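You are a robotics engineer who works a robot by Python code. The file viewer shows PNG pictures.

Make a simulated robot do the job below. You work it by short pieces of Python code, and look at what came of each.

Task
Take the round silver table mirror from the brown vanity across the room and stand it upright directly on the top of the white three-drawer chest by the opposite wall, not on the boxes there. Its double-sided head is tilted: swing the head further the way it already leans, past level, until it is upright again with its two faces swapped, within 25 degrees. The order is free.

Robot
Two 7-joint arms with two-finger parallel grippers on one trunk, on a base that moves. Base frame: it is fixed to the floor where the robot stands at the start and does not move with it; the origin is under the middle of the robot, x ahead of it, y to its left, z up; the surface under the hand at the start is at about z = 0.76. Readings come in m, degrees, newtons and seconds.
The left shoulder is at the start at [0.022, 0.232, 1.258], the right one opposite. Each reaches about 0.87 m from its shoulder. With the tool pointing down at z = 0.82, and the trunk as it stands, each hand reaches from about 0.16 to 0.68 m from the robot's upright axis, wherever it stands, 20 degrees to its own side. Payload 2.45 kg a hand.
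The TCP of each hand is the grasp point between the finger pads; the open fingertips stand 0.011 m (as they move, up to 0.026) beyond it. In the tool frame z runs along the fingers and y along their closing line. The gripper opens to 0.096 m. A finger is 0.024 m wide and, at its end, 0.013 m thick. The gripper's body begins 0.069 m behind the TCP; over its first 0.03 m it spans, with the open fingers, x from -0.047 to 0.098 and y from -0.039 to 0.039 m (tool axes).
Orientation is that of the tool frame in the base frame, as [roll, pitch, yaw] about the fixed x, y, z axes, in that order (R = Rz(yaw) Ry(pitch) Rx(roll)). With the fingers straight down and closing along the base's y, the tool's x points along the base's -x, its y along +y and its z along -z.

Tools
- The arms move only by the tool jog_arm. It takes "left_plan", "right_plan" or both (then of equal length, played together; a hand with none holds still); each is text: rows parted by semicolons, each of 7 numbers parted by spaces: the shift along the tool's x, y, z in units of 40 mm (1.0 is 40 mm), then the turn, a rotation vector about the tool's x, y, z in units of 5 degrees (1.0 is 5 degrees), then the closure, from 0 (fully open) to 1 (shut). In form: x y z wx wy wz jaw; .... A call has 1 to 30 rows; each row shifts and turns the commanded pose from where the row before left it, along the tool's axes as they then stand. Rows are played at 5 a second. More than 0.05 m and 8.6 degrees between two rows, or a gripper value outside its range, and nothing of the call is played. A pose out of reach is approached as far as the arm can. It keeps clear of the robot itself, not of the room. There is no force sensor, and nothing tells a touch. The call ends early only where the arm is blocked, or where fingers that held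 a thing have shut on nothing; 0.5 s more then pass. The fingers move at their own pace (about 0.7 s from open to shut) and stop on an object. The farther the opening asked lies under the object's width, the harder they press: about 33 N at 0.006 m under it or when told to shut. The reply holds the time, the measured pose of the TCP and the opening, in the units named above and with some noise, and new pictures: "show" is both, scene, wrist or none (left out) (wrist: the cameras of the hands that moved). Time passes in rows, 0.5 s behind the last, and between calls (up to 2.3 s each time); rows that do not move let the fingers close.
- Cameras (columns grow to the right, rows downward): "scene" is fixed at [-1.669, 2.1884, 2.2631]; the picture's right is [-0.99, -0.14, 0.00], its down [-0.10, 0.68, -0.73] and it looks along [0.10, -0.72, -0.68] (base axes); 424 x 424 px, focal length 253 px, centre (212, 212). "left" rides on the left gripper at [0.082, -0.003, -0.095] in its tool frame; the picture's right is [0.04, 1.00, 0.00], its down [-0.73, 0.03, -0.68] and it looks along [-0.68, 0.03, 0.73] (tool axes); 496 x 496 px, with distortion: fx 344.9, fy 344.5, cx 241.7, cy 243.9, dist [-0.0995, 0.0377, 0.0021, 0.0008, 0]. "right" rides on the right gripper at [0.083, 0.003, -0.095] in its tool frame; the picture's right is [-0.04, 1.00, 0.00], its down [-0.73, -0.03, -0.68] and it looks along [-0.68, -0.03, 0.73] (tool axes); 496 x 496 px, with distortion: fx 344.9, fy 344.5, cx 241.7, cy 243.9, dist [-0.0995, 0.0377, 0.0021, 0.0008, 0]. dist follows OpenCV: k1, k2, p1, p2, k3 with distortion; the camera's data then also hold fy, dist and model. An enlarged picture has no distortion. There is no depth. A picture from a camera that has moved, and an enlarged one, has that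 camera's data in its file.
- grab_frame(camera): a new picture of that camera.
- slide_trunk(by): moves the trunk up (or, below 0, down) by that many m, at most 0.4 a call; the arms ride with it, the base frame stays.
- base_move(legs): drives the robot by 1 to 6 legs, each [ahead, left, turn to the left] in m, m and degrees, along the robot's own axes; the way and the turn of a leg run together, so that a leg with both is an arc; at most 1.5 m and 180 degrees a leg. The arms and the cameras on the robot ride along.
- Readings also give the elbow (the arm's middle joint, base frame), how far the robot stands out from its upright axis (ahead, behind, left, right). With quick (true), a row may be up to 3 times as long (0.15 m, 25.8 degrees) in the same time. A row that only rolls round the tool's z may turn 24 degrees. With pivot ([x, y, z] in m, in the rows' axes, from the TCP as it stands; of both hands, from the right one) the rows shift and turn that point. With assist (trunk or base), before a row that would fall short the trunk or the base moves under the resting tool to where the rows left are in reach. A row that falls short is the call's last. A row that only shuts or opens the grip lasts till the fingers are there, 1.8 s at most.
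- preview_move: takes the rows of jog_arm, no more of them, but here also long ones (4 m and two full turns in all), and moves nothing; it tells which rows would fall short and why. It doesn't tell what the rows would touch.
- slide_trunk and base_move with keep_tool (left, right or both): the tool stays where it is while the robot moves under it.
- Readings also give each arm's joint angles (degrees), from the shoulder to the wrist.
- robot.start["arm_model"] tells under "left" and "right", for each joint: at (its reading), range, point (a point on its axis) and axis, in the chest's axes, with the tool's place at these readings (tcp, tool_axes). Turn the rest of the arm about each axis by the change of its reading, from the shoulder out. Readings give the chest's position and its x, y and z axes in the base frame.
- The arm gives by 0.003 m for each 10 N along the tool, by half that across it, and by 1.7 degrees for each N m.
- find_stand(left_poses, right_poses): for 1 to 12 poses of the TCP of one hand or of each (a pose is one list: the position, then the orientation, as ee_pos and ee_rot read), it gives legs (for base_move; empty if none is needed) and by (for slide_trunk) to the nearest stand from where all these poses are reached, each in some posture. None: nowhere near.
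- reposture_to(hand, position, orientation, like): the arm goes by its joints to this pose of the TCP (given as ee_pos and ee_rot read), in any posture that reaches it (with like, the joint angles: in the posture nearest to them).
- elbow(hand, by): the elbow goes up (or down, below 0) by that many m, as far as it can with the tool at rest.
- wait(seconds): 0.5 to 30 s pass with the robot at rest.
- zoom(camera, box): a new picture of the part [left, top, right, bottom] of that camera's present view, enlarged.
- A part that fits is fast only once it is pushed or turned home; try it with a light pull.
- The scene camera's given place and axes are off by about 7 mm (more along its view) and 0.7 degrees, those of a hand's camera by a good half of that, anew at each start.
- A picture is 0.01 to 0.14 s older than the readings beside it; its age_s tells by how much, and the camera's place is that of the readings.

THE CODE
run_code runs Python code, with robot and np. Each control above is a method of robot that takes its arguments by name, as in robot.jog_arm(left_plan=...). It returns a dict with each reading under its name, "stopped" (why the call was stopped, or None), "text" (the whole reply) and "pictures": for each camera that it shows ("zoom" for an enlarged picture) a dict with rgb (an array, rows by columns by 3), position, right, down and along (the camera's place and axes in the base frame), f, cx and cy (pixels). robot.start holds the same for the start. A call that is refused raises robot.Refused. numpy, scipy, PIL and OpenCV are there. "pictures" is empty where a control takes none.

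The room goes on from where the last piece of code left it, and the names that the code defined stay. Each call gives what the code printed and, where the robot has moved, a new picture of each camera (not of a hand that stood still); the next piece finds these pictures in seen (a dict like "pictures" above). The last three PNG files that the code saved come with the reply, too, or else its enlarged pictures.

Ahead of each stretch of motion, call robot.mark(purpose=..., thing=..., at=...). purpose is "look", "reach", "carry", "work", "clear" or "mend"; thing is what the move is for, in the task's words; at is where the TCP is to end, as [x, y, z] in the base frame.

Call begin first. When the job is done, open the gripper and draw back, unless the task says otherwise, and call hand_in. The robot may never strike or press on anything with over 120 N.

Request:
begin()

```text
The code runs in /workdir/runs/start0.
time: 0.0
left_ee_pos: [0.3085, -0.0585, 1.338]
left_ee_rot: [-179.9, 0.0, 179.9]
left_width: 0.0961
left_joint angles: [113.0, 3.7, -62.5, 93.9, -63.3, 114.8, -78.3]
left_elbow: [0.3376, 0.2279, 1.3996]
right_ee_pos: [0.3191, -0.4686, 1.2733]
right_ee_rot: [180.0, -0.2, 179.9]
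right_width: 0.0958
right_joint angles: [12.9, 110.4, 11.6, 108.2, 117.4, -105.4, 21.8]
right_elbow: [0.0245, -0.552, 1.3898]
trunk travel left (down, up): [-0.424, 0.142]
robot x, y, heading: [0.0005, -0.0005, -0.1]
stands out: [0.409, 0.276, 0.298, 0.632]
chest position: [0.0049, -0.0043, 1.2563]
chest axes: [[0.9999, 0.0, -0.0145], [0.0, 1.0, 0.0032], [0.0145, -0.0032, 0.9999]]
at 0 s; pictures: scene, right, left
```

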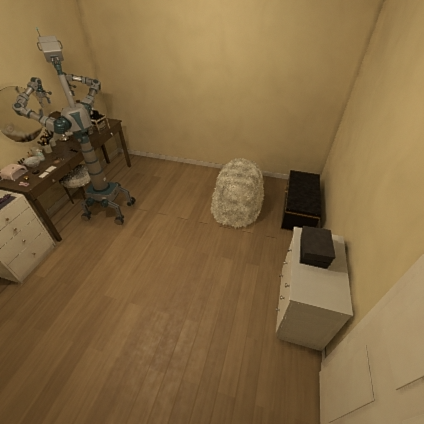

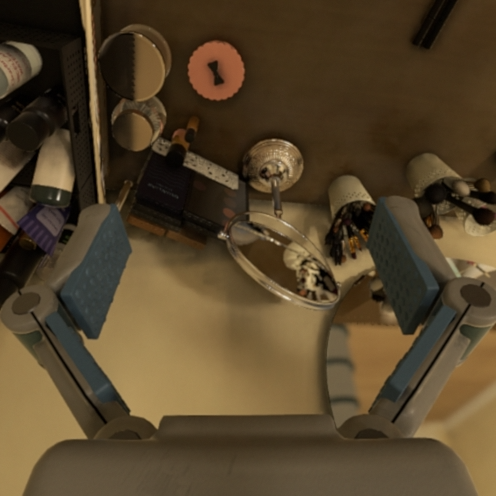

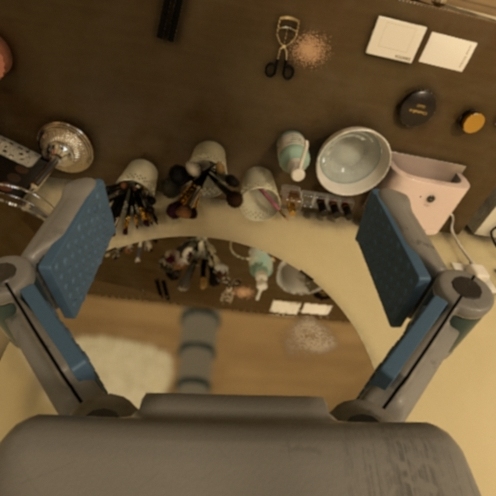

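```python
from PIL import Image
import cv2, json
S=robot.start
print(S.keys())
print(S['arm_model'])
for k,v in S['pictures'].items():
    print(k,{a:b for a,b in v.items() if a!='rgb'})
def sv(p,name,scale=1):
    im=Image.fromarray(p['rgb'])
    if scale!=1: im=im.resize((int(im.width*scale),int(im.height*scale)),Image.LANCZOS)
    im.save(name)
zr=robot.zoom(camera='right',box=[195,125,385,315])['pictures']['zoom']
print({a:b for a,b in zr.items() if a!='rgb'}, zr['rgb'].shape)
zl=robot.zoom(camera='left',box=[0,100,150,250])['pictures']['zoom']
zs=robot.zoom(camera='scene',box=[0,60,170,230])['pictures']['zoom']
sv(zr,'a.png',2);sv(zl,'b.png',2);sv(zs,'c.png',2)
```

```text
dict_keys(['stopped', 'text', 'time', 'left_ee_pos', 'left_ee_rot', 'left_width', 'left_joint angles', 'left_elbow', 'right_ee_pos', 'right_ee_rot', 'right_width', 'right_joint angles', 'right_elbow', 'trunk travel left (down, up)', 'robot x, y, heading', 'stands out', 'chest position', 'chest axes', 'pictures', 'arm_model'])
{'left': {'at': [113.05, 3.69, -62.51, 93.85, -63.33, 114.85, -78.3], 'range': [[-66.0, 170.0], [-23.0, 147.0], [-147.0, 147.0], [2.0, 144.0], [-164.0, 164.0], [-115.0, 115.0], [-172.0, 172.0]], 'point': [[0.0166, 0.1654, 0.0007], [0.0166, 0.2364, 0.0005], [0.111, 0.2432, 0.0409], [0.3275, 0.232, 0.149], [0.3357, 0.1424, 0.2047], [0.2946, -0.0485, 0.2956], [0.2955, -0.0489, 0.2406]], 'axis': [[0.0, -1.0, 0.0032], [-0.394, 0.003, 0.9191], [-0.9172, -0.0655, -0.393], [0.3768, -0.4632, -0.8022], [0.1908, 0.8862, -0.4221], [0.9791, -0.2026, 0.0173], [-0.0165, 0.0057, 0.9998]], 'slides': [False, False, False, False, False, False, False], 'tcp': [0.298, -0.0497, 0.089], 'tool_axes': [[-0.9999, -0.0002, -0.0165], [-0.0001, 1.0, -0.0057], [0.0165, -0.0057, -0.9998]]}, 'right': {'at':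 [12.9, 110.44, 11.6, 108.18, 117.42, -105.35, 21.83], 'range': [[-66.0, 170.0], [-23.0, 147.0], [-147.0, 147.0], [2.0, 144.0], [-164.0, 164.0], [-115.0, 115.0], [-172.0, 172.0]], 'point': [[0.0166, -0.1574, 0.0017], [0.0166, -0.2284, 0.002], [0.0085, -0.3247, 0.0373], [0.0172, -0.5474, 0.132], [0.1139, -0.5373, 0.1739], [0.3058, -0.4597, 0.2337], [0.3067, -0.46, 0.1787]], 'axis': [[0.0, -1.0, 0.0032], [-0.9742, -0.0007, -0.2258], [-0.0789, -0.936, 0.3432], [-0.4032, 0.3448, 0.8477], [0.8908, 0.36, 0.2773], [0.3717, -0.9283, 0.011], [0.0162, -0.0054, -0.9999]], 'slides': [False, False, False, False, False, False, False], 'tcp': [0.3092, -0.4608, 0.0271], 'tool_axes': [[-0.9999, 0.0001, -0.0162], [0.0002, 1.0, -0.0054], [0.0162, -0.0054, -0.9999]]}}
scene {'position': array([-1.669 ,  2.1884,  2.2631]), 'right': array([-0.9897, -0.1434,  0.    ]), 'down': array([-0.0982,  0.6774, -0.729 ]), 'along': array([ 0.1046, -0.7215, -0.6845]), 'f': 253.0, 'cx': 212.0, 'cy': 212.0, 'age_s': 0.118}
right {'position': array([ 0.2359, -0.4661,  1.3685]), 'right': array([3.910e-02, 9.992e-01, 7.000e-04]), 'down': array([ 0.7338, -0.0292,  0.6788]), 'along': array([ 0.6783, -0.0261, -0.7344]), 'f': 344.9, 'cx': 241.7, 'cy': 243.9, 'fy': 344.5, 'dist': array([-0.0995,  0.0377,  0.0021,  0.0008,  0.    ]), 'model': 'radial', 'age_s': 0.041}
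left {'position': array([ 0.2262, -0.0607,  1.4341]), 'right': array([-0.0412,  0.9992,  0.0017]), 'down': array([0.7344, 0.0291, 0.678 ]), 'along': array([ 0.6774,  0.0291, -0.735 ]), 'f': 344.9, 'cx': 241.7, 'cy': 243.9, 'fy': 344.5, 'dist': array([-0.0995,  0.0377,  0.0021,  0.0008,  0.    ]), 'model': 'radial', 'age_s': 0.018}
{'position': array([ 0.2359, -0.4661,  1.3685]), 'right': array([3.910e-02, 9.992e-01, 7.000e-04]), 'down': array([ 0.7338, -0.0292,  0.6788]), 'along': array([ 0.6783, -0.0261, -0.7344]), 'f': 877.0, 'cx': 121.0, 'cy': 311.9, 'age_s': 0.041} (496, 496, 3)
at 0 s; pictures: a.png, b.png, c.png
```

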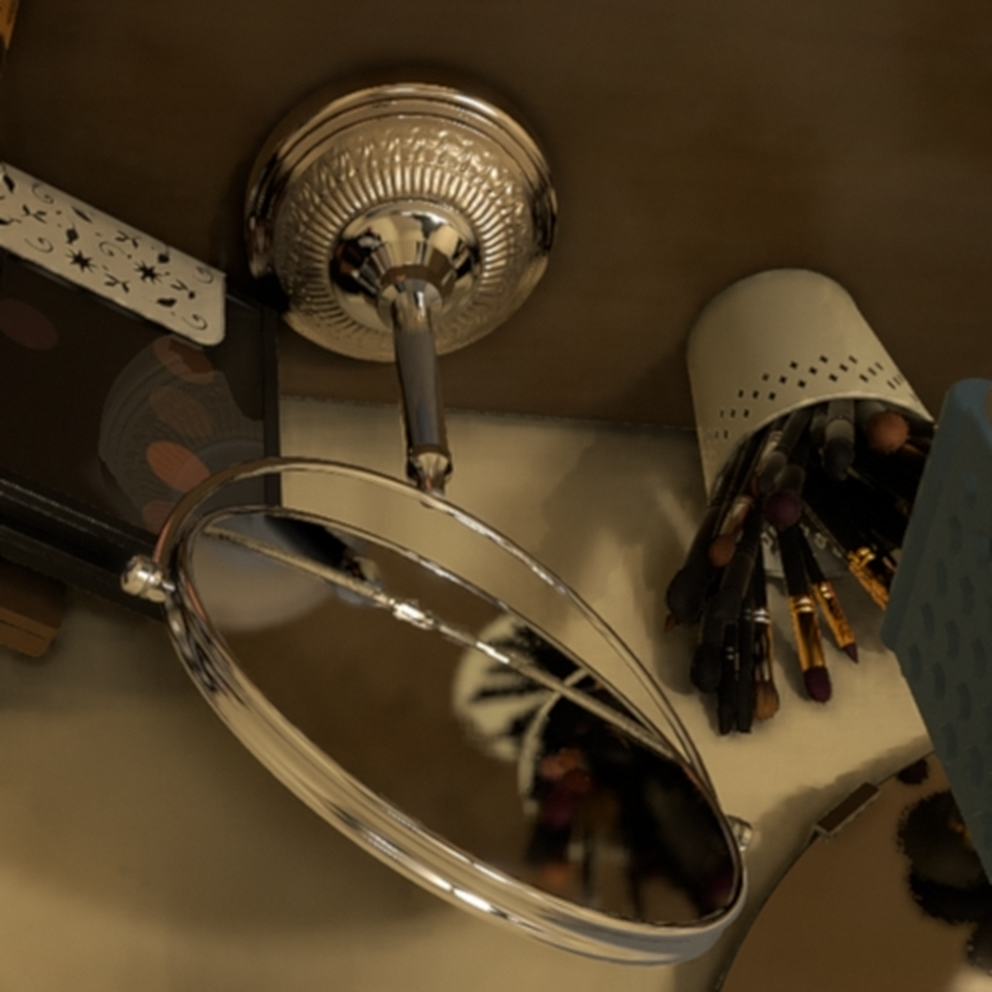

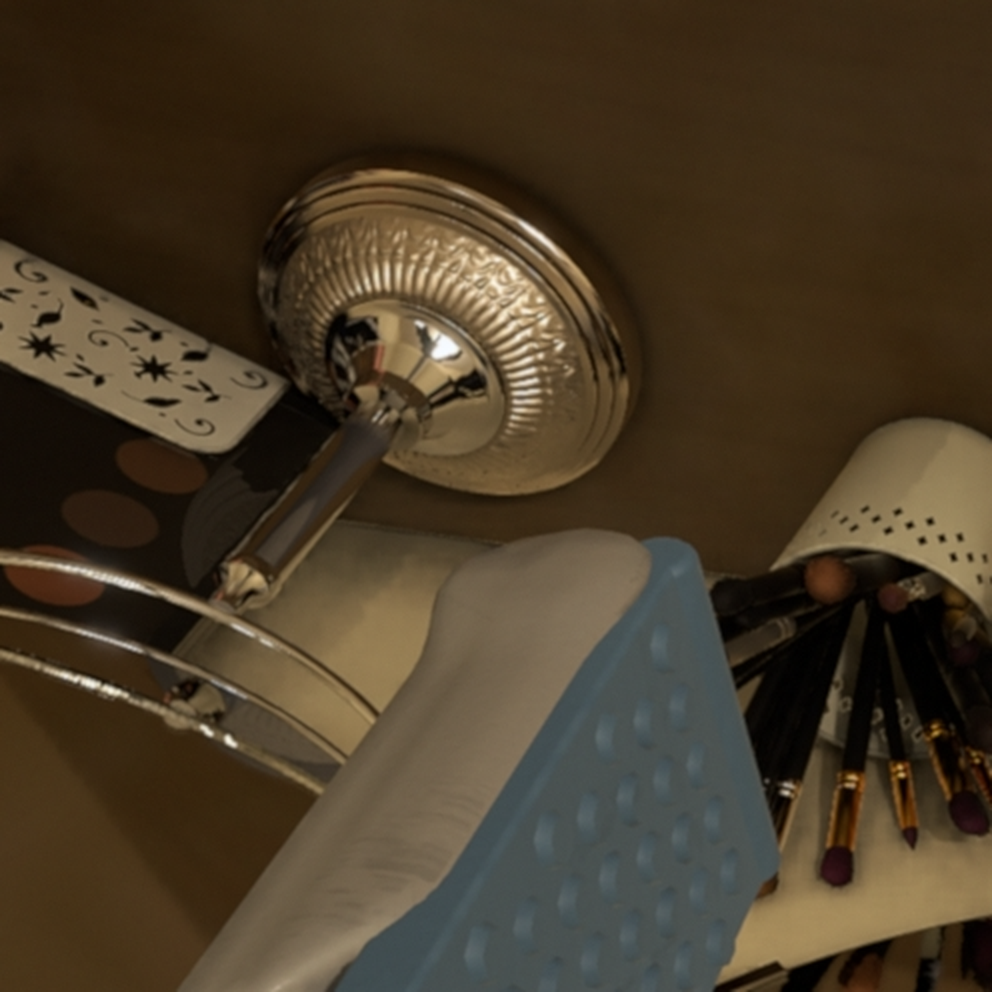

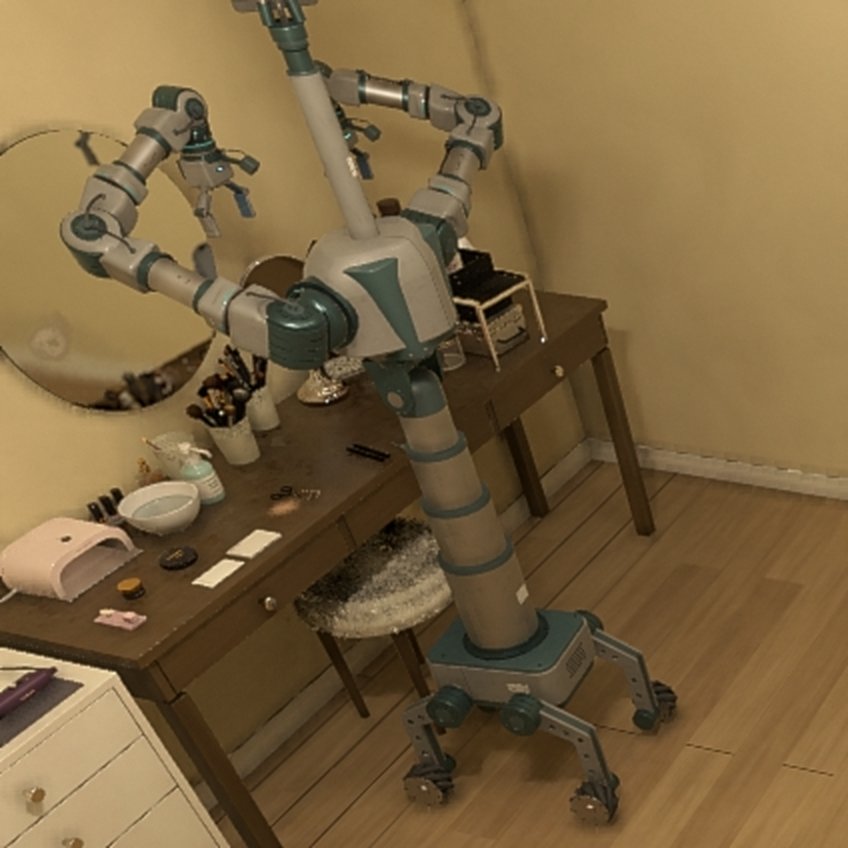

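```python
from scipy.spatial.transform import Rotation as Rot
from scipy.optimize import least_squares
np.set_printoptions(precision=4,suppress=True)
def ray(p,u,v):
    if 'dist' in p and p.get('dist') is not None:
        K=np.array([[p['f'],0,p['cx']],[0,p.get('fy',p['f']),p['cy']],[0,0,1]])
        x,y=cv2.undistortPoints(np.array([[[u,v]]],float),K,np.array(p['dist']))[0,0]
    else:
        x=(u-p['cx'])/p['f'];y=(v-p['cy'])/p['f']
    d=x*np.array(p['right'])+y*np.array(p['down'])+np.array(p['along'])
    return np.array(p['position']),d/np.linalg.norm(d)
def proj(p,X):
    X=np.atleast_2d(X)-p['position']
    c=np.stack([X@p['right'],X@p['down'],X@p['along']],1)
    x=c[:,0]/c[:,2];y=c[:,1]/c[:,2]
    if 'dist' in p and p.get('dist') is not None:
        k1,k2,p1,p2,k3=p['dist'];r2=x*x+y*y
        s=1+k1*r2+k2*r2*r2+k3*r2**3
        x,y=x*s+2*p1*x*y+p2*(r2+2*x*x),y*s+p1*(r2+2*y*y)+2*p2*x*y
    return np.stack([x*p['f']+p['cx'],y*p.get('fy',p['f'])+p['cy']],1)
def tri(*obs):
    A=np.zeros((3,3));b=np.zeros(3);R=[ray(*o) for o in obs]
    for o,d in R:
        M=np.eye(3)-np.outer(d,d);A+=M;b+=M@o
    X=np.linalg.solve(A,b)
    return X,[round(float(np.linalg.norm(np.cross(X-o,d))),4) for o,d in R]
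def onz(p,u,v,z):
    o,d=ray(p,u,v);return o+d*(z-o[2])/d[2]
print('star1',tri((zr,148/2,272/2),(zl,155/2,369/2)))
print('star2',tri((zr,81/2,261/2),(zl,41/2,346/2)))
print('stem top',tri((zr,430/2,470/2),(zl,245/2,585/2)))
print('stem bot',tri((zr,411/2,300/2),(zl,390/2,412/2)))
print('yoke bot',tri((zr,434/2,500/2),(zl,218/2,614/2)))
for uv in [(247,225),(558,215),(405,83),(400,361)]:
    print(onz(zr,uv[0]/2,uv[1]/2,0.765))
for uv in [(258,280),(630,390),(400,167),(500,495)]:
    print(onz(zl,uv[0]/2,uv[1]/2,0.765))
zs2=robot.zoom(camera='scene',box=[30,95,100,165])['pictures']['zoom']
zs3=robot.zoom(camera='scene',box=[240,200,400,360])['pictures']['zoom']
zl2=robot.zoom(camera='left',box=[0,160,100,260])['pictures']['zoom']
sv(zs2,'a.png',2);sv(zs3,'b.png',2);sv(zl2,'c.png',2)
```

```text
star1 (array([ 0.5826, -0.5146,  0.7901]), [0.0041, 0.0041])
star2 (array([ 0.5674, -0.5374,  0.8057]), [0.0042, 0.0042])
stem top (array([ 0.5739, -0.4196,  0.9283]), [0.0038, 0.0038])
stem bot (array([ 0.5739, -0.4185,  0.8289]), [0.0043, 0.0043])
yoke bot (array([ 0.5731, -0.4197,  0.9442]), [0.0038, 0.0038])
[ 0.5833 -0.4774  0.765 ]
[ 0.5837 -0.3574  0.765 ]
[ 0.5273 -0.4176  0.765 ]
[ 0.6487 -0.4168  0.765 ]
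[ 0.5571 -0.4823  0.765 ]
[ 0.5931 -0.3675  0.765 ]
[ 0.516  -0.4217  0.765 ]
[ 0.6373 -0.4256  0.765 ]
at 0 s; pictures: a.png, b.png, c.png
```

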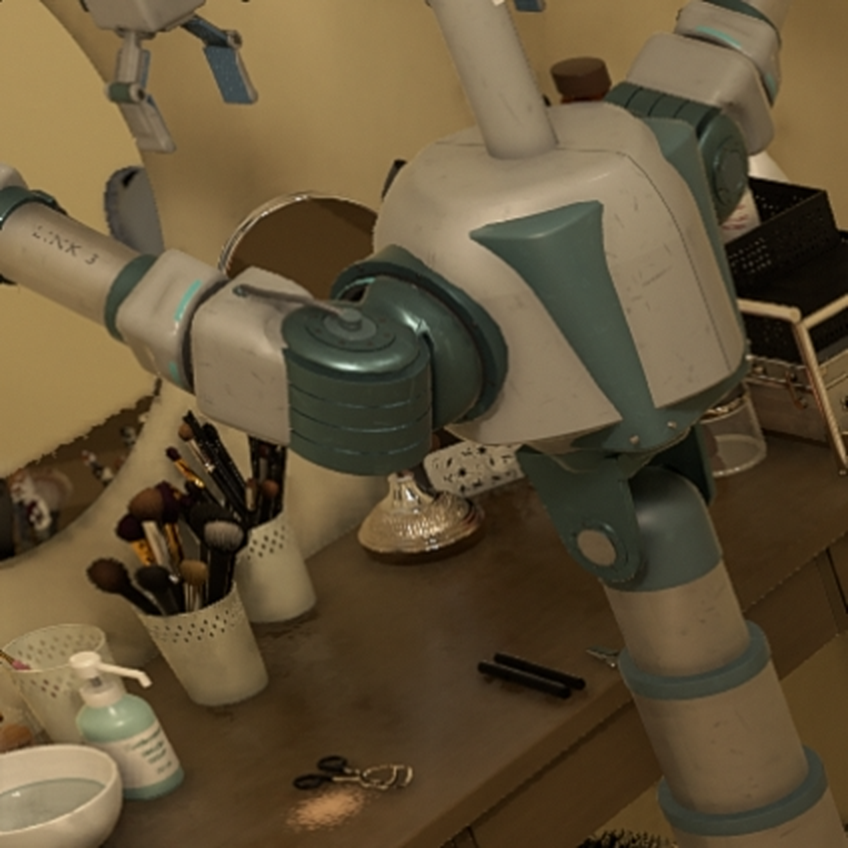

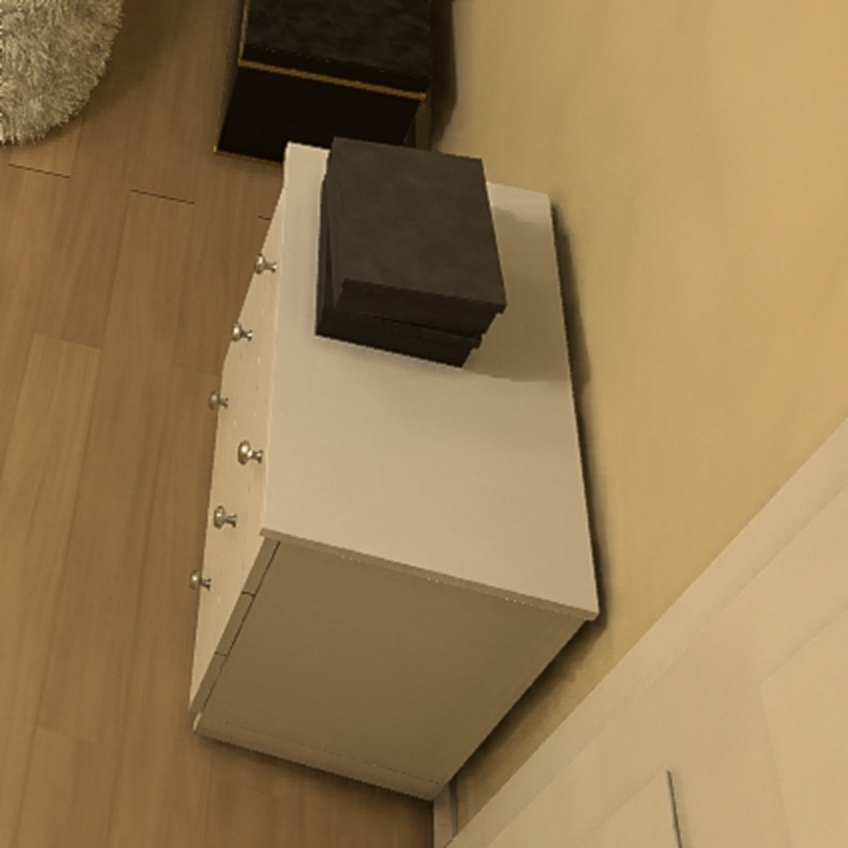

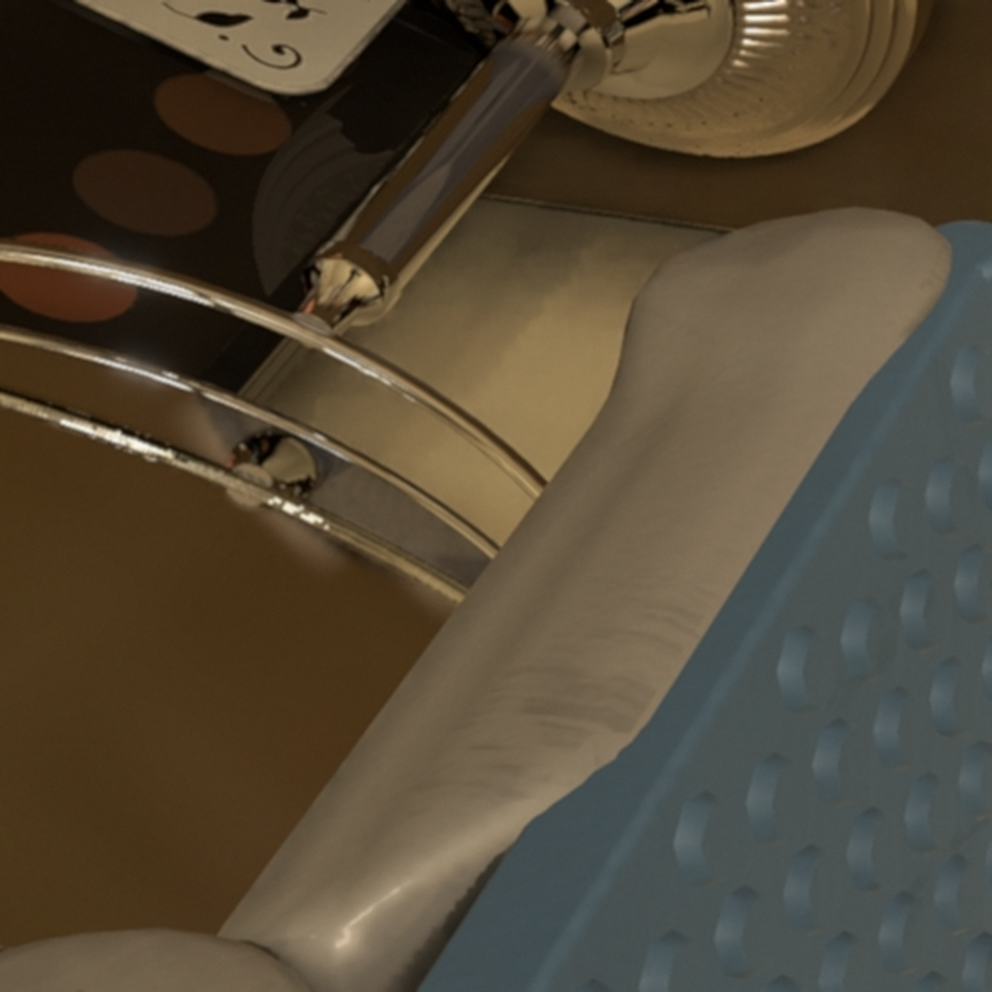

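```python
for z in [1.02,1.03,1.04,1.05,1.06]:
    a=onz(zr,143/2,578/2,z);b=onz(zr,738/2,833/2,z)
    print(z,a,b,(a+b)/2,np.linalg.norm(a-b),np.degrees(np.arctan2(*(b-a)[[1,0]])))
for z in [0.83,0.93,0.945]:
    print(onz(zr,411/2,300/2,z),onz(zr,430/2,470/2,z),onz(zr,434/2,500/2,z))
# chest
for z in [0.6,0.7,0.75,0.8]:
    print(z,[onz(zs3,u/2,v/2,z)[:2] for u,v in [(262,529),(598,612),(549,194),(287,143),(316,334),(462,366)]])
print('floor',[onz(zs3,u/2,v/2,0)[:2] for u,v in [(194,731),(433,800)]])
zr2=robot.zoom(camera='right',box=[210,195,345,330])['pictures']['zoom']
sv(zr2,'a.png',2)
sv(S['pictures']['right'],'b.png',2)
sv(S['pictures']['scene'],'c.png',2.5)
```

```text
1.02 [ 0.5403 -0.504   1.02  ] [ 0.6504 -0.3311  1.02  ] [ 0.5953 -0.4176  1.02  ] 0.20491051221620218 57.50519294825609
1.03 [ 0.5315 -0.5029  1.03  ] [ 0.6385 -0.335   1.03  ] [ 0.585  -0.4189  1.03  ] 0.19903072707369987 57.50519294825614
1.04 [ 0.5228 -0.5018  1.04  ] [ 0.6266 -0.3389  1.04  ] [ 0.5747 -0.4203  1.04  ] 0.19315094193119775 57.50519294825615
1.05 [ 0.5141 -0.5007  1.05  ] [ 0.6147 -0.3428  1.05  ] [ 0.5644 -0.4217  1.05  ] 0.1872711567886955 57.5051929482561
1.06 [ 0.5053 -0.4996  1.06  ] [ 0.6028 -0.3466  1.06  ] [ 0.5541 -0.4231  1.06  ] 0.18139137164619337 57.505192948256116
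[ 0.5783 -0.4188  0.83  ] [ 0.6552 -0.4094  0.83  ] [ 0.6701 -0.4074  0.83  ]
[ 0.5147 -0.4276  0.93  ] [ 0.5773 -0.4199  0.93  ] [ 0.5895 -0.4183  0.93  ]
[ 0.5052 -0.4289  0.945 ] [ 0.5657 -0.4215  0.945 ] [ 0.5774 -0.4199  0.945 ]
0.6 [array([-2.0813,  1.2478]), array([-2.4924,  1.3011]), array([-2.5931,  0.5808]), array([-2.1778,  0.5247]), array([-2.185 ,  0.9192]), array([-2.3902,  0.9463])]
0.7 [array([-2.0565,  1.3043]), array([-2.4429,  1.3545]), array([-2.5375,  0.6774]), array([-2.1472,  0.6247]), array([-2.154 ,  0.9956]), array([-2.3468,  1.021 ])]
0.75 [array([-2.0441,  1.3326]), array([-2.4181,  1.3811]), array([-2.5097,  0.7258]), array([-2.1319,  0.6747]), array([-2.1385,  1.0337]), array([-2.3251,  1.0584])]
0.8 [array([-2.0317,  1.3609]), array([-2.3934,  1.4078]), array([-2.482 ,  0.7741]), array([-2.1166,  0.7247]), array([-2.123 ,  1.0719]), array([-2.3034,  1.0957])]
floor [array([-2.0947,  1.2789]), array([-2.4585,  1.3297])]
at 0 s; pictures: a.png, b.png, c.png
```

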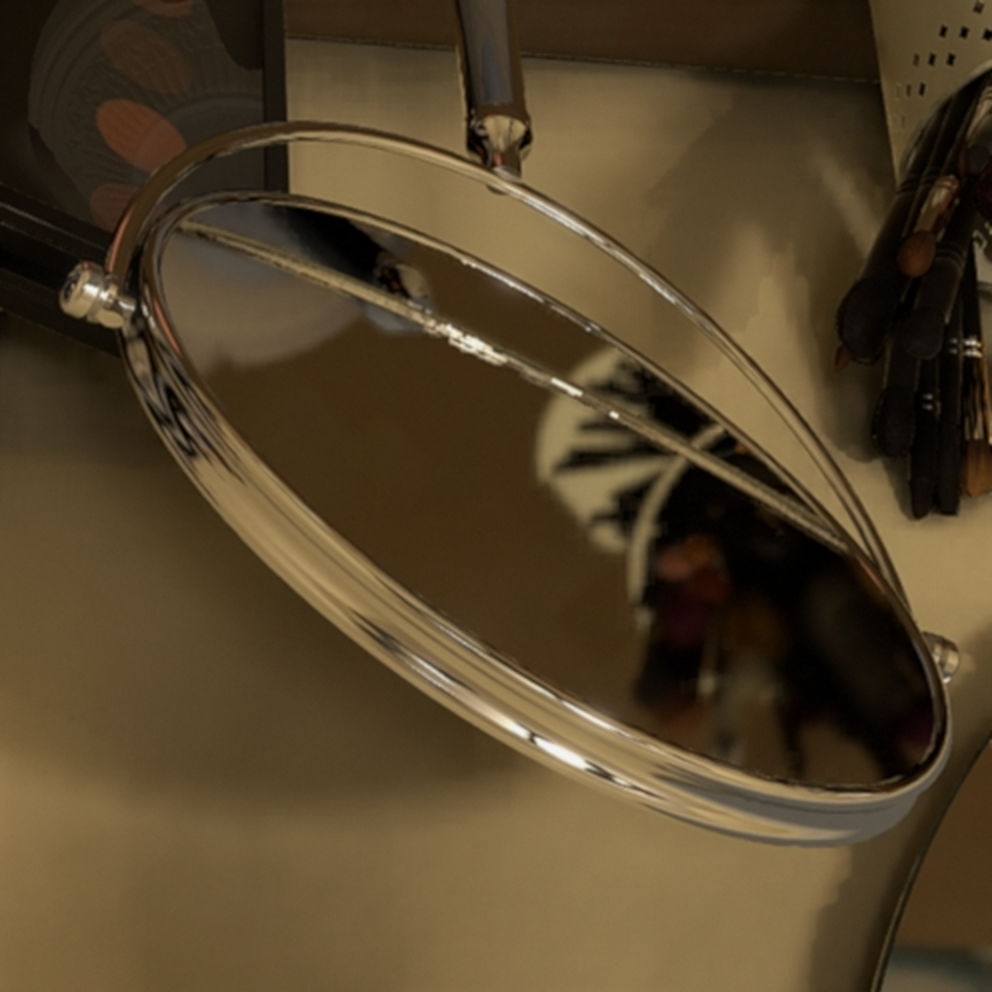

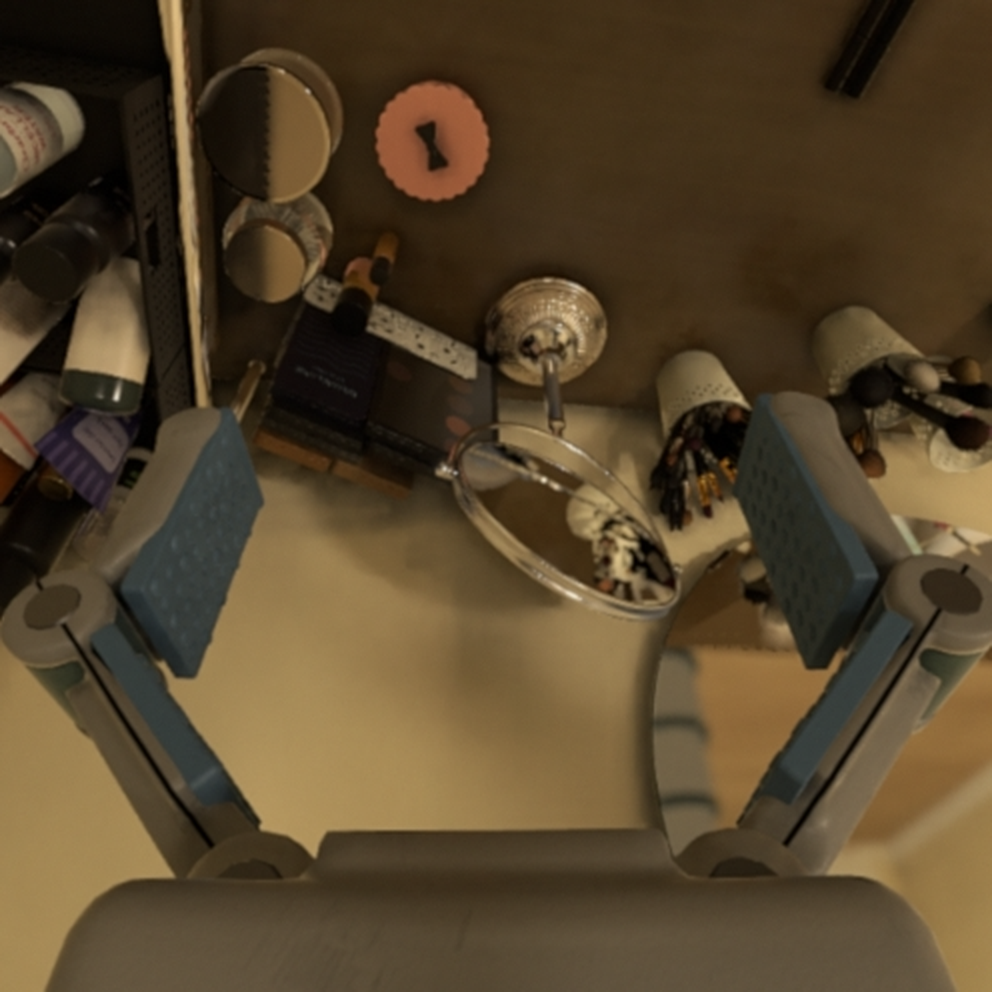

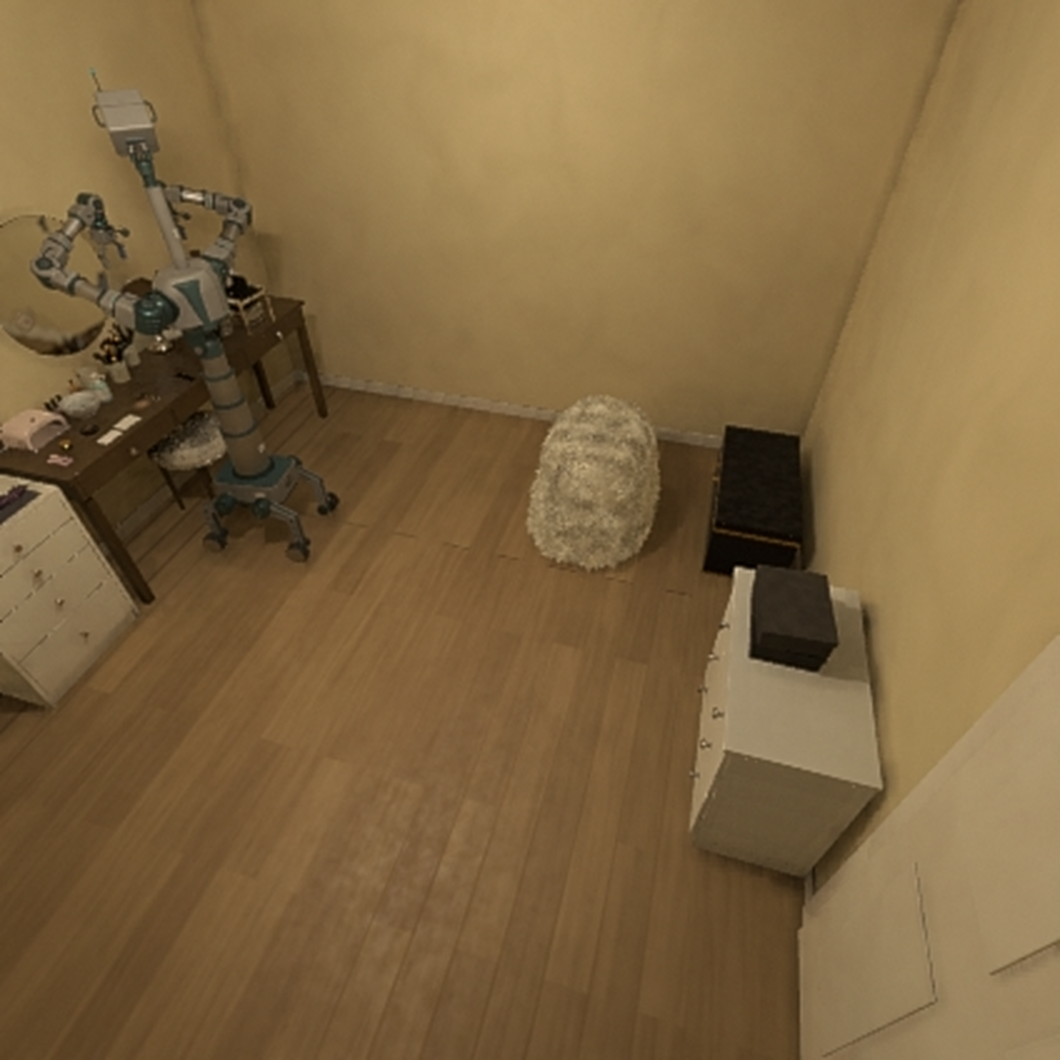

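```python
pts=np.array([(160,270),(200,210),(270,203),(400,245),(560,320),(700,410),(850,545),(920,660),(932,730),(880,783),(800,785),(700,757),(600,710),(500,650),(400,580),(300,490),(200,375)])/2
C0=np.array([0.578,-0.420,1.037]);phi=np.radians(57.5)
def head(C,phi,t,R,off,n=720):
    a=np.array([np.cos(phi),np.sin(phi),0]);nf=np.array([-np.sin(phi),np.cos(phi),0]);z=np.array([0,0,1.])
    up=np.cos(t)*z-np.sin(t)*nf; nn=np.cos(t)*nf+np.sin(t)*z   # t>0: top leans away from nf
    s=np.linspace(0,2*np.pi,n)
    return C+off*nn+R*(np.outer(np.cos(s),a)+np.outer(np.sin(s),up))
def res(x):
    P=proj(zr2,head(C0,phi,x[0],x[1],x[2],4000))
    return np.min(np.linalg.norm(P[None]-pts[:,None],axis=2),1)
for t0 in [-1.5,-1.1,-0.7,-0.3,0,0.3]:
    r=least_squares(res,[t0,0.08,0.0],diff_step=1e-3,x_scale=[1,.1,.1]);print(t0,np.degrees(r.x[0]),r.x[1:],np.sqrt(np.mean(r.fun**2)))
def draw(p,curves,name,s=2):
    im=cv2.resize(p['rgb'],None,fx=s,fy=s,interpolation=cv2.INTER_CUBIC).copy()
    cols=[(255,0,0),(0,255,0),(0,128,255),(255,255,0),(255,0,255),(0,255,255)]
    for i,c in enumerate(curves):
        for q in proj(p,c)*s:
            if abs(q).max()<5000: cv2.circle(im,(int(round(q[0])),int(round(q[1]))),1,cols[i%6],-1)
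    Image.fromarray(im).save(name)
cs=[head(C0,phi,np.radians(-20),0.083,0.006,120),head(C0,phi,np.radians(-55),0.083,0.006,120)]
draw(zr2,cs,'a.png');draw(zs2,cs,'b.png');draw(zl2,cs,'c.png')
```

```text
-1.5 -48.41628985355514 [ 0.1736 -0.0114] 28.88688587644682
-1.1 -48.56586631007793 [ 0.1714 -0.0113] 28.88750983238907
-0.7 -48.56453349742265 [ 0.1714 -0.0113] 28.88750493292215
-0.3 -15.15847865959556 [0.0846 0.0047] 1.8946855713444775
0 -15.156960419243212 [0.0846 0.0047] 1.8946973727445948
0.3 -15.158052842614342 [0.0846 0.0047] 1.8946820906361108
at 0 s; pictures: a.png, b.png, c.png
```

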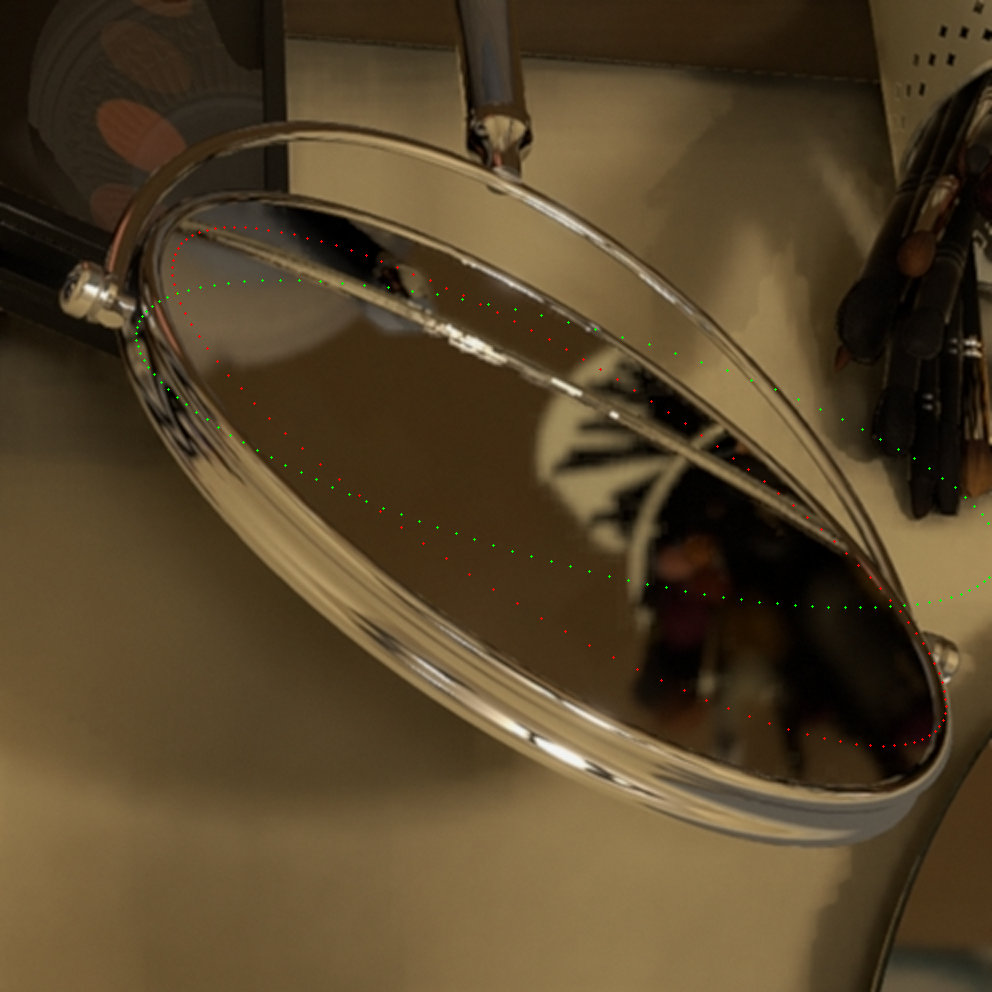

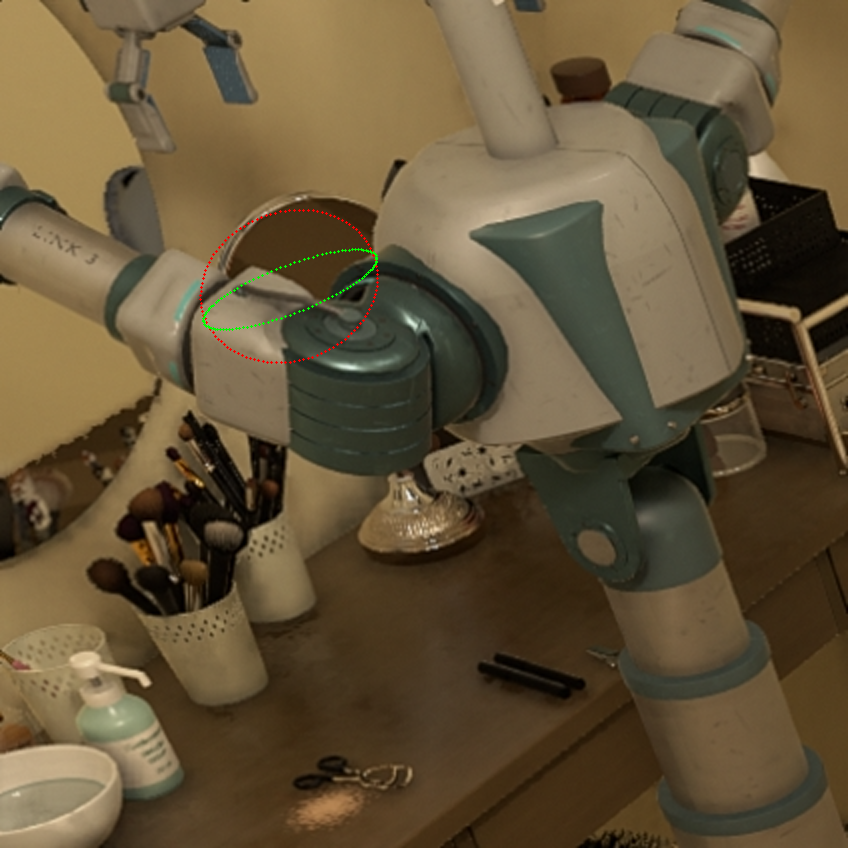

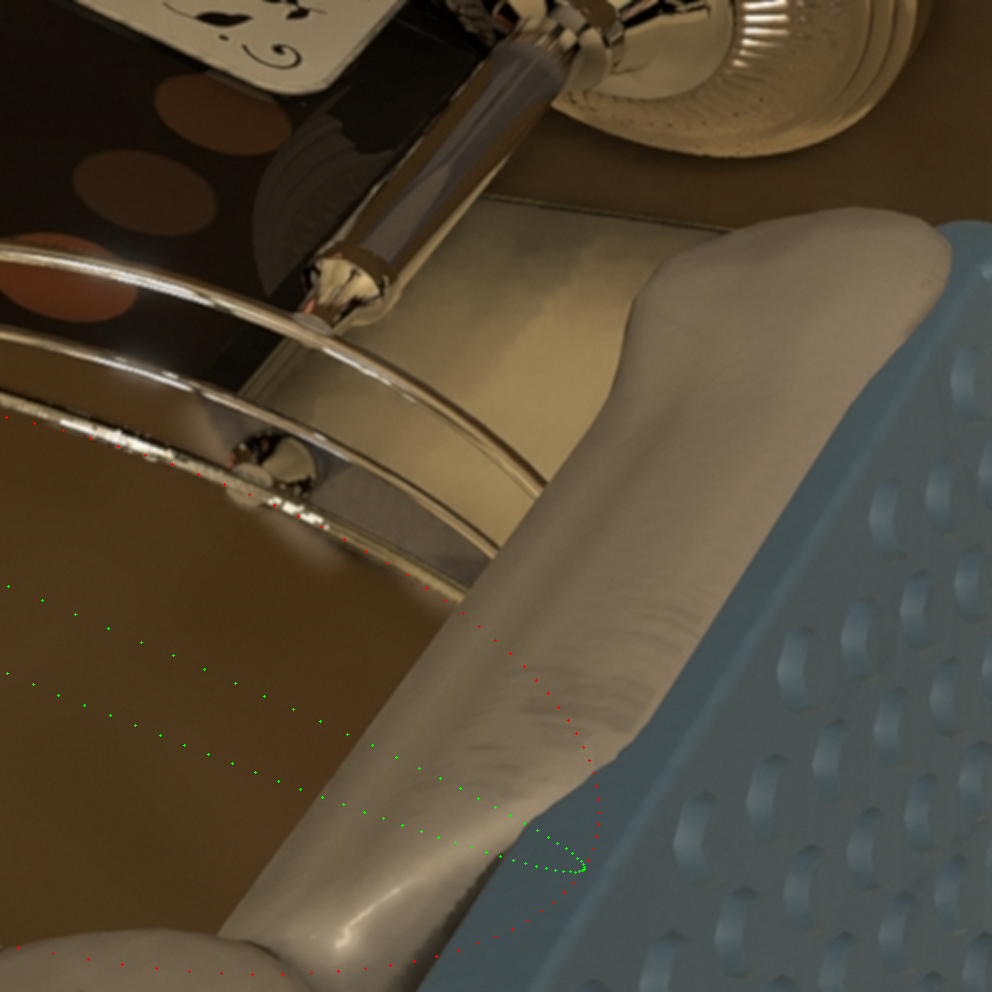

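```python
P0=S['pictures']
print('pink',onz(P0['right'],216,70,0.79),onz(P0['right'],245,70,0.79),'pens',onz(P0['right'],422,45,0.77),'cup',onz(P0['right'],345,176,0.76),'wall',onz(P0['right'],300,202,0.76),onz(P0['right'],250,200,0.76))
print('front edge',onz(P0['left'],430,0,0.76),onz(P0['left'],495,17,0.76))
def Rof(r): return Rot.from_euler('xyz',r,degrees=True).as_matrix()
def eul(R): return Rot.from_matrix(R).as_euler('xyz',degrees=True)
def Rz(a): return Rot.from_euler('z',a,degrees=True).as_matrix()
def aim(h,p,roll=0):
    h,p=np.radians([h,p]);z=np.array([np.cos(h)*np.cos(p),np.sin(h)*np.cos(p),-np.sin(p)]);y=np.array([-np.sin(h),np.cos(h),0]);x=np.cross(y,z)
    return np.stack([x,y,z],1)@Rz(roll)
def pose(r,h): return np.array(r[h+'_ee_pos']),Rof(r[h+'_ee_rot'])
def slerp(A,B,t): return A@Rot.from_rotvec(t*Rot.from_matrix(A.T@B).as_rotvec()).as_matrix()
def rows(p,R,path):
    out=[]
    for q,Q,j in path:
        d=R.T@(q-p)/0.04;w=np.degrees(Rot.from_matrix(R.T@Q).as_rotvec())/5
        out.append(' '.join('%.4f'%x for x in [*d,*w,j]));p,R=q,Q
    return '; '.join(out)
def bez(P,t):
    P=[np.array(x,float) for x in P]
    while len(P)>1:P=[a*(1-t)+b*t for a,b in zip(P[:-1],P[1:])]
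    return P[0]
def ease(n,k=0.6):
    t=np.arange(1,n+1)/n;return (1-k)*t+k*(3*t*t-2*t**3)
def show(r):
    print(r['text'])
AM=S['arm_model']
def fk(h,q):
    m=AM[h];R=np.eye(3);t=np.zeros(3);pts=[]
    for i in range(7):
        p=np.array(m['point'][i]);a=np.array(m['axis'][i]);a/=np.linalg.norm(a)
        pts.append(R@p+t)
        Ri=Rot.from_rotvec(a*np.radians(q[i]-m['at'][i])).as_matrix()
        t=t+R@(p-Ri@p);R=R@Ri
    return R@np.array(m['tcp'])+t,R@np.array(m['tool_axes']).T,np.array(pts)
def ik(h,p,R,q0,w=0.002):
    lo,hi=np.array(AM[h]['range']).T
    q0=np.clip(q0,lo+1e-3,hi-1e-3)
    def f(q):
        a,B,_=fk(h,q);return np.r_[(a-p)*10,Rot.from_matrix(B.T@R).as_rotvec()*2,w*(q-q0)*0.1,0.002*((q-(lo+hi)/2)/(hi-lo)*2)**3]
    r=least_squares(f,q0,bounds=(lo,hi));return r.x,np.linalg.norm(r.fun[:6])
G=np.array([0.578,-0.4195,0.873]);RG=aim(-20,20)
hd=np.array([np.cos(np.radians(-20)),np.sin(np.radians(-20)),0])
pre=G-0.085*RG[:,2]
p,R=pose(S,'right')
path=[(bez([p,p+[0.01,0.03,-0.15],pre-0.13*RG[:,2],pre],t),slerp(R,RG,min(1,t*1.15)),0.3*t) for t in ease(16)]
q=np.array(S['right_joint angles']);cp=np.array(S['chest position']);cR=np.array(S['chest axes']).T
for a,B,j in path:
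    q,e=ik('right',cR.T@(a-cp),cR.T@B,q);print(a,q.round(0),round(e,4),cR@fk('right',q)[2][3]+cp)
plan=rows(p,R,path)
show(robot.preview_move(right_plan=plan))
```

```text
pink [ 0.3925 -0.5128  0.79  ] [ 0.3945 -0.4668  0.79  ] pens [ 0.3672 -0.1836  0.77  ] cup [ 0.616  -0.2683  0.76  ] wall [ 0.6791 -0.3566  0.76  ] [ 0.6698 -0.4648  0.76  ]
front edge [0.2791 0.257  0.76  ] [0.2959 0.3799 0.76  ]
[ 0.3202 -0.4656  1.2589] [  15.  108.    9.  111.  114. -103.   24.] 0.0 [ 0.0233 -0.5584  1.3696]
[ 0.3222 -0.4609  1.2388] [  22.  104.    3.  115.  109. -101.   27.] 0.0001 [ 0.0193 -0.5659  1.3447]
[ 0.3255 -0.4543  1.2136] [ 32. 105. -11. 121. 106. -93.  30.] 0.0001 [ 0.0022 -0.5651  1.3457]
[ 0.3305 -0.446   1.1843] [ 37. 108. -22. 127. 101. -82.  33.] 0.0001 [-0.0137 -0.5618  1.3528]
[ 0.3374 -0.4361  1.1518] [ 38. 110. -30. 133.  93. -71.  40.] 0.0001 [-0.0209 -0.5603  1.3551]
[ 0.3466 -0.4252  1.1173] [ 38. 109. -36. 138.  79. -64.  50.] 0.0001 [-0.017  -0.5626  1.3485]
[ 0.358  -0.4141  1.0823] [ 36. 106. -43. 142.  60. -60.  63.] 0.0001 [-0.0025 -0.5688  1.3291]
[ 0.3717 -0.4035  1.0481] [ 33. 100. -49. 144.  40. -61.  76.] 0.0001 [ 0.0189 -0.5747  1.2981]
[ 0.3875 -0.3943  1.016 ] [ 29.  93. -54. 143.  21. -64.  85.] 0.0001 [ 0.0411 -0.5766  1.2588]
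[ 0.405  -0.3872  0.987 ] [ 26.  85. -57. 139.   6. -67.  92.] 0.0001 [ 0.0589 -0.5727  1.2162]
[ 0.4235 -0.3828  0.9621] [ 23.  79. -59. 134.  -7. -69.  96.] 0.0 [ 0.0714 -0.5638  1.1765]
[ 0.4424 -0.3812  0.9417] [ 21.  73. -60. 128. -17. -70. 100.] 0.0 [ 0.0803 -0.5524  1.1431]
[ 0.4609 -0.3821  0.9259] [ 20.  68. -61. 122. -26. -69. 103.] 0.0 [ 0.0874 -0.5402  1.1167]
[ 0.4778 -0.3848  0.9144] [ 21.  65. -61. 117. -26. -67. 103.] 0.0 [ 0.0947 -0.5336  1.1065]
[ 0.4922 -0.3886  0.9067] [ 23.  64. -61. 114. -25. -65. 102.] 0.0 [ 0.1008 -0.5287  1.0999]
[ 0.5029 -0.3922  0.9021] [ 23.  63. -60. 111. -25. -63. 102.] 0.0 [ 0.1053 -0.5253  1.096 ]
every row is in reach
at 0 s; pictures: scene
```

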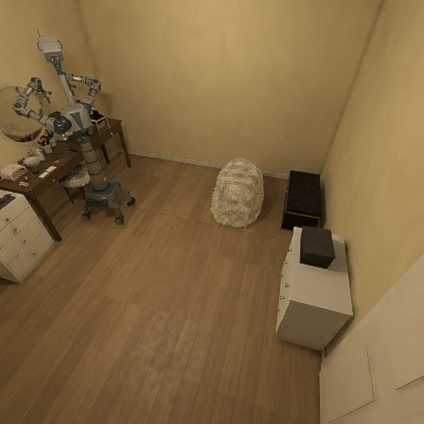

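```python
path=[(bez([p,p+[0.07,0.04,-0.13],pre-0.09*RG[:,2],pre],t),slerp(R,RG,t),0.3*t) for t in ease(15)]
plan=rows(p,R,path)
pv=robot.preview_move(right_plan=plan);print(pv['text'])
if 'every row' in pv['text']:
    robot.mark(purpose='reach',thing='round silver table mirror',at=G.tolist())
    r=robot.jog_arm(right_plan=plan);show(r)
    a1=robot.zoom(camera='right',box=[100,100,400,400])['pictures']['zoom']
    a2=robot.zoom(camera='left',box=[0,30,220,250])['pictures']['zoom']
    stem=np.array([[0.578,-0.4195,z] for z in np.arange(0.83,0.946,0.005)])
    cs=[stem,head(C0,phi,np.radians(-15),0.0846,0.005,200)]
    draw(a1,cs,'a.png');draw(a2,cs,'b.png')
```

```text
every row is in reach
time: 3.5
left_ee_pos: [0.3089, -0.058, 1.3376]
left_ee_rot: [180.0, -0.1, 179.9]
left_width: 0.0961
left_joint angles: [113.1, 3.6, -62.5, 93.7, -63.3, 114.9, -78.3]
left_elbow: [0.3379, 0.2272, 1.3993]
right_ee_pos: [0.5051, -0.3916, 0.9029]
right_ee_rot: [179.5, 70.1, 159.5]
right_width: 0.0674
right_joint angles: [5.5, 54.7, -35.9, 112.6, -26.7, -58.2, 88.6]
right_elbow: [0.0647, -0.5044, 1.0481]
right joints allow a turn about the tool's z of: [200.0, -290.0]
trunk travel left (down, up): [-0.424, 0.142]
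robot x, y, heading: [0.0005, -0.0005, -0.1]
stands out: [0.542, 0.276, 0.299, 0.587]
chest position: [0.0071, -0.0037, 1.2563]
chest axes: [[0.9999, 0.0, -0.015], [0.0, 1.0, 0.0026], [0.015, -0.0026, 0.9999]]
at 4 s; pictures: scene, right, a.png, b.png
```

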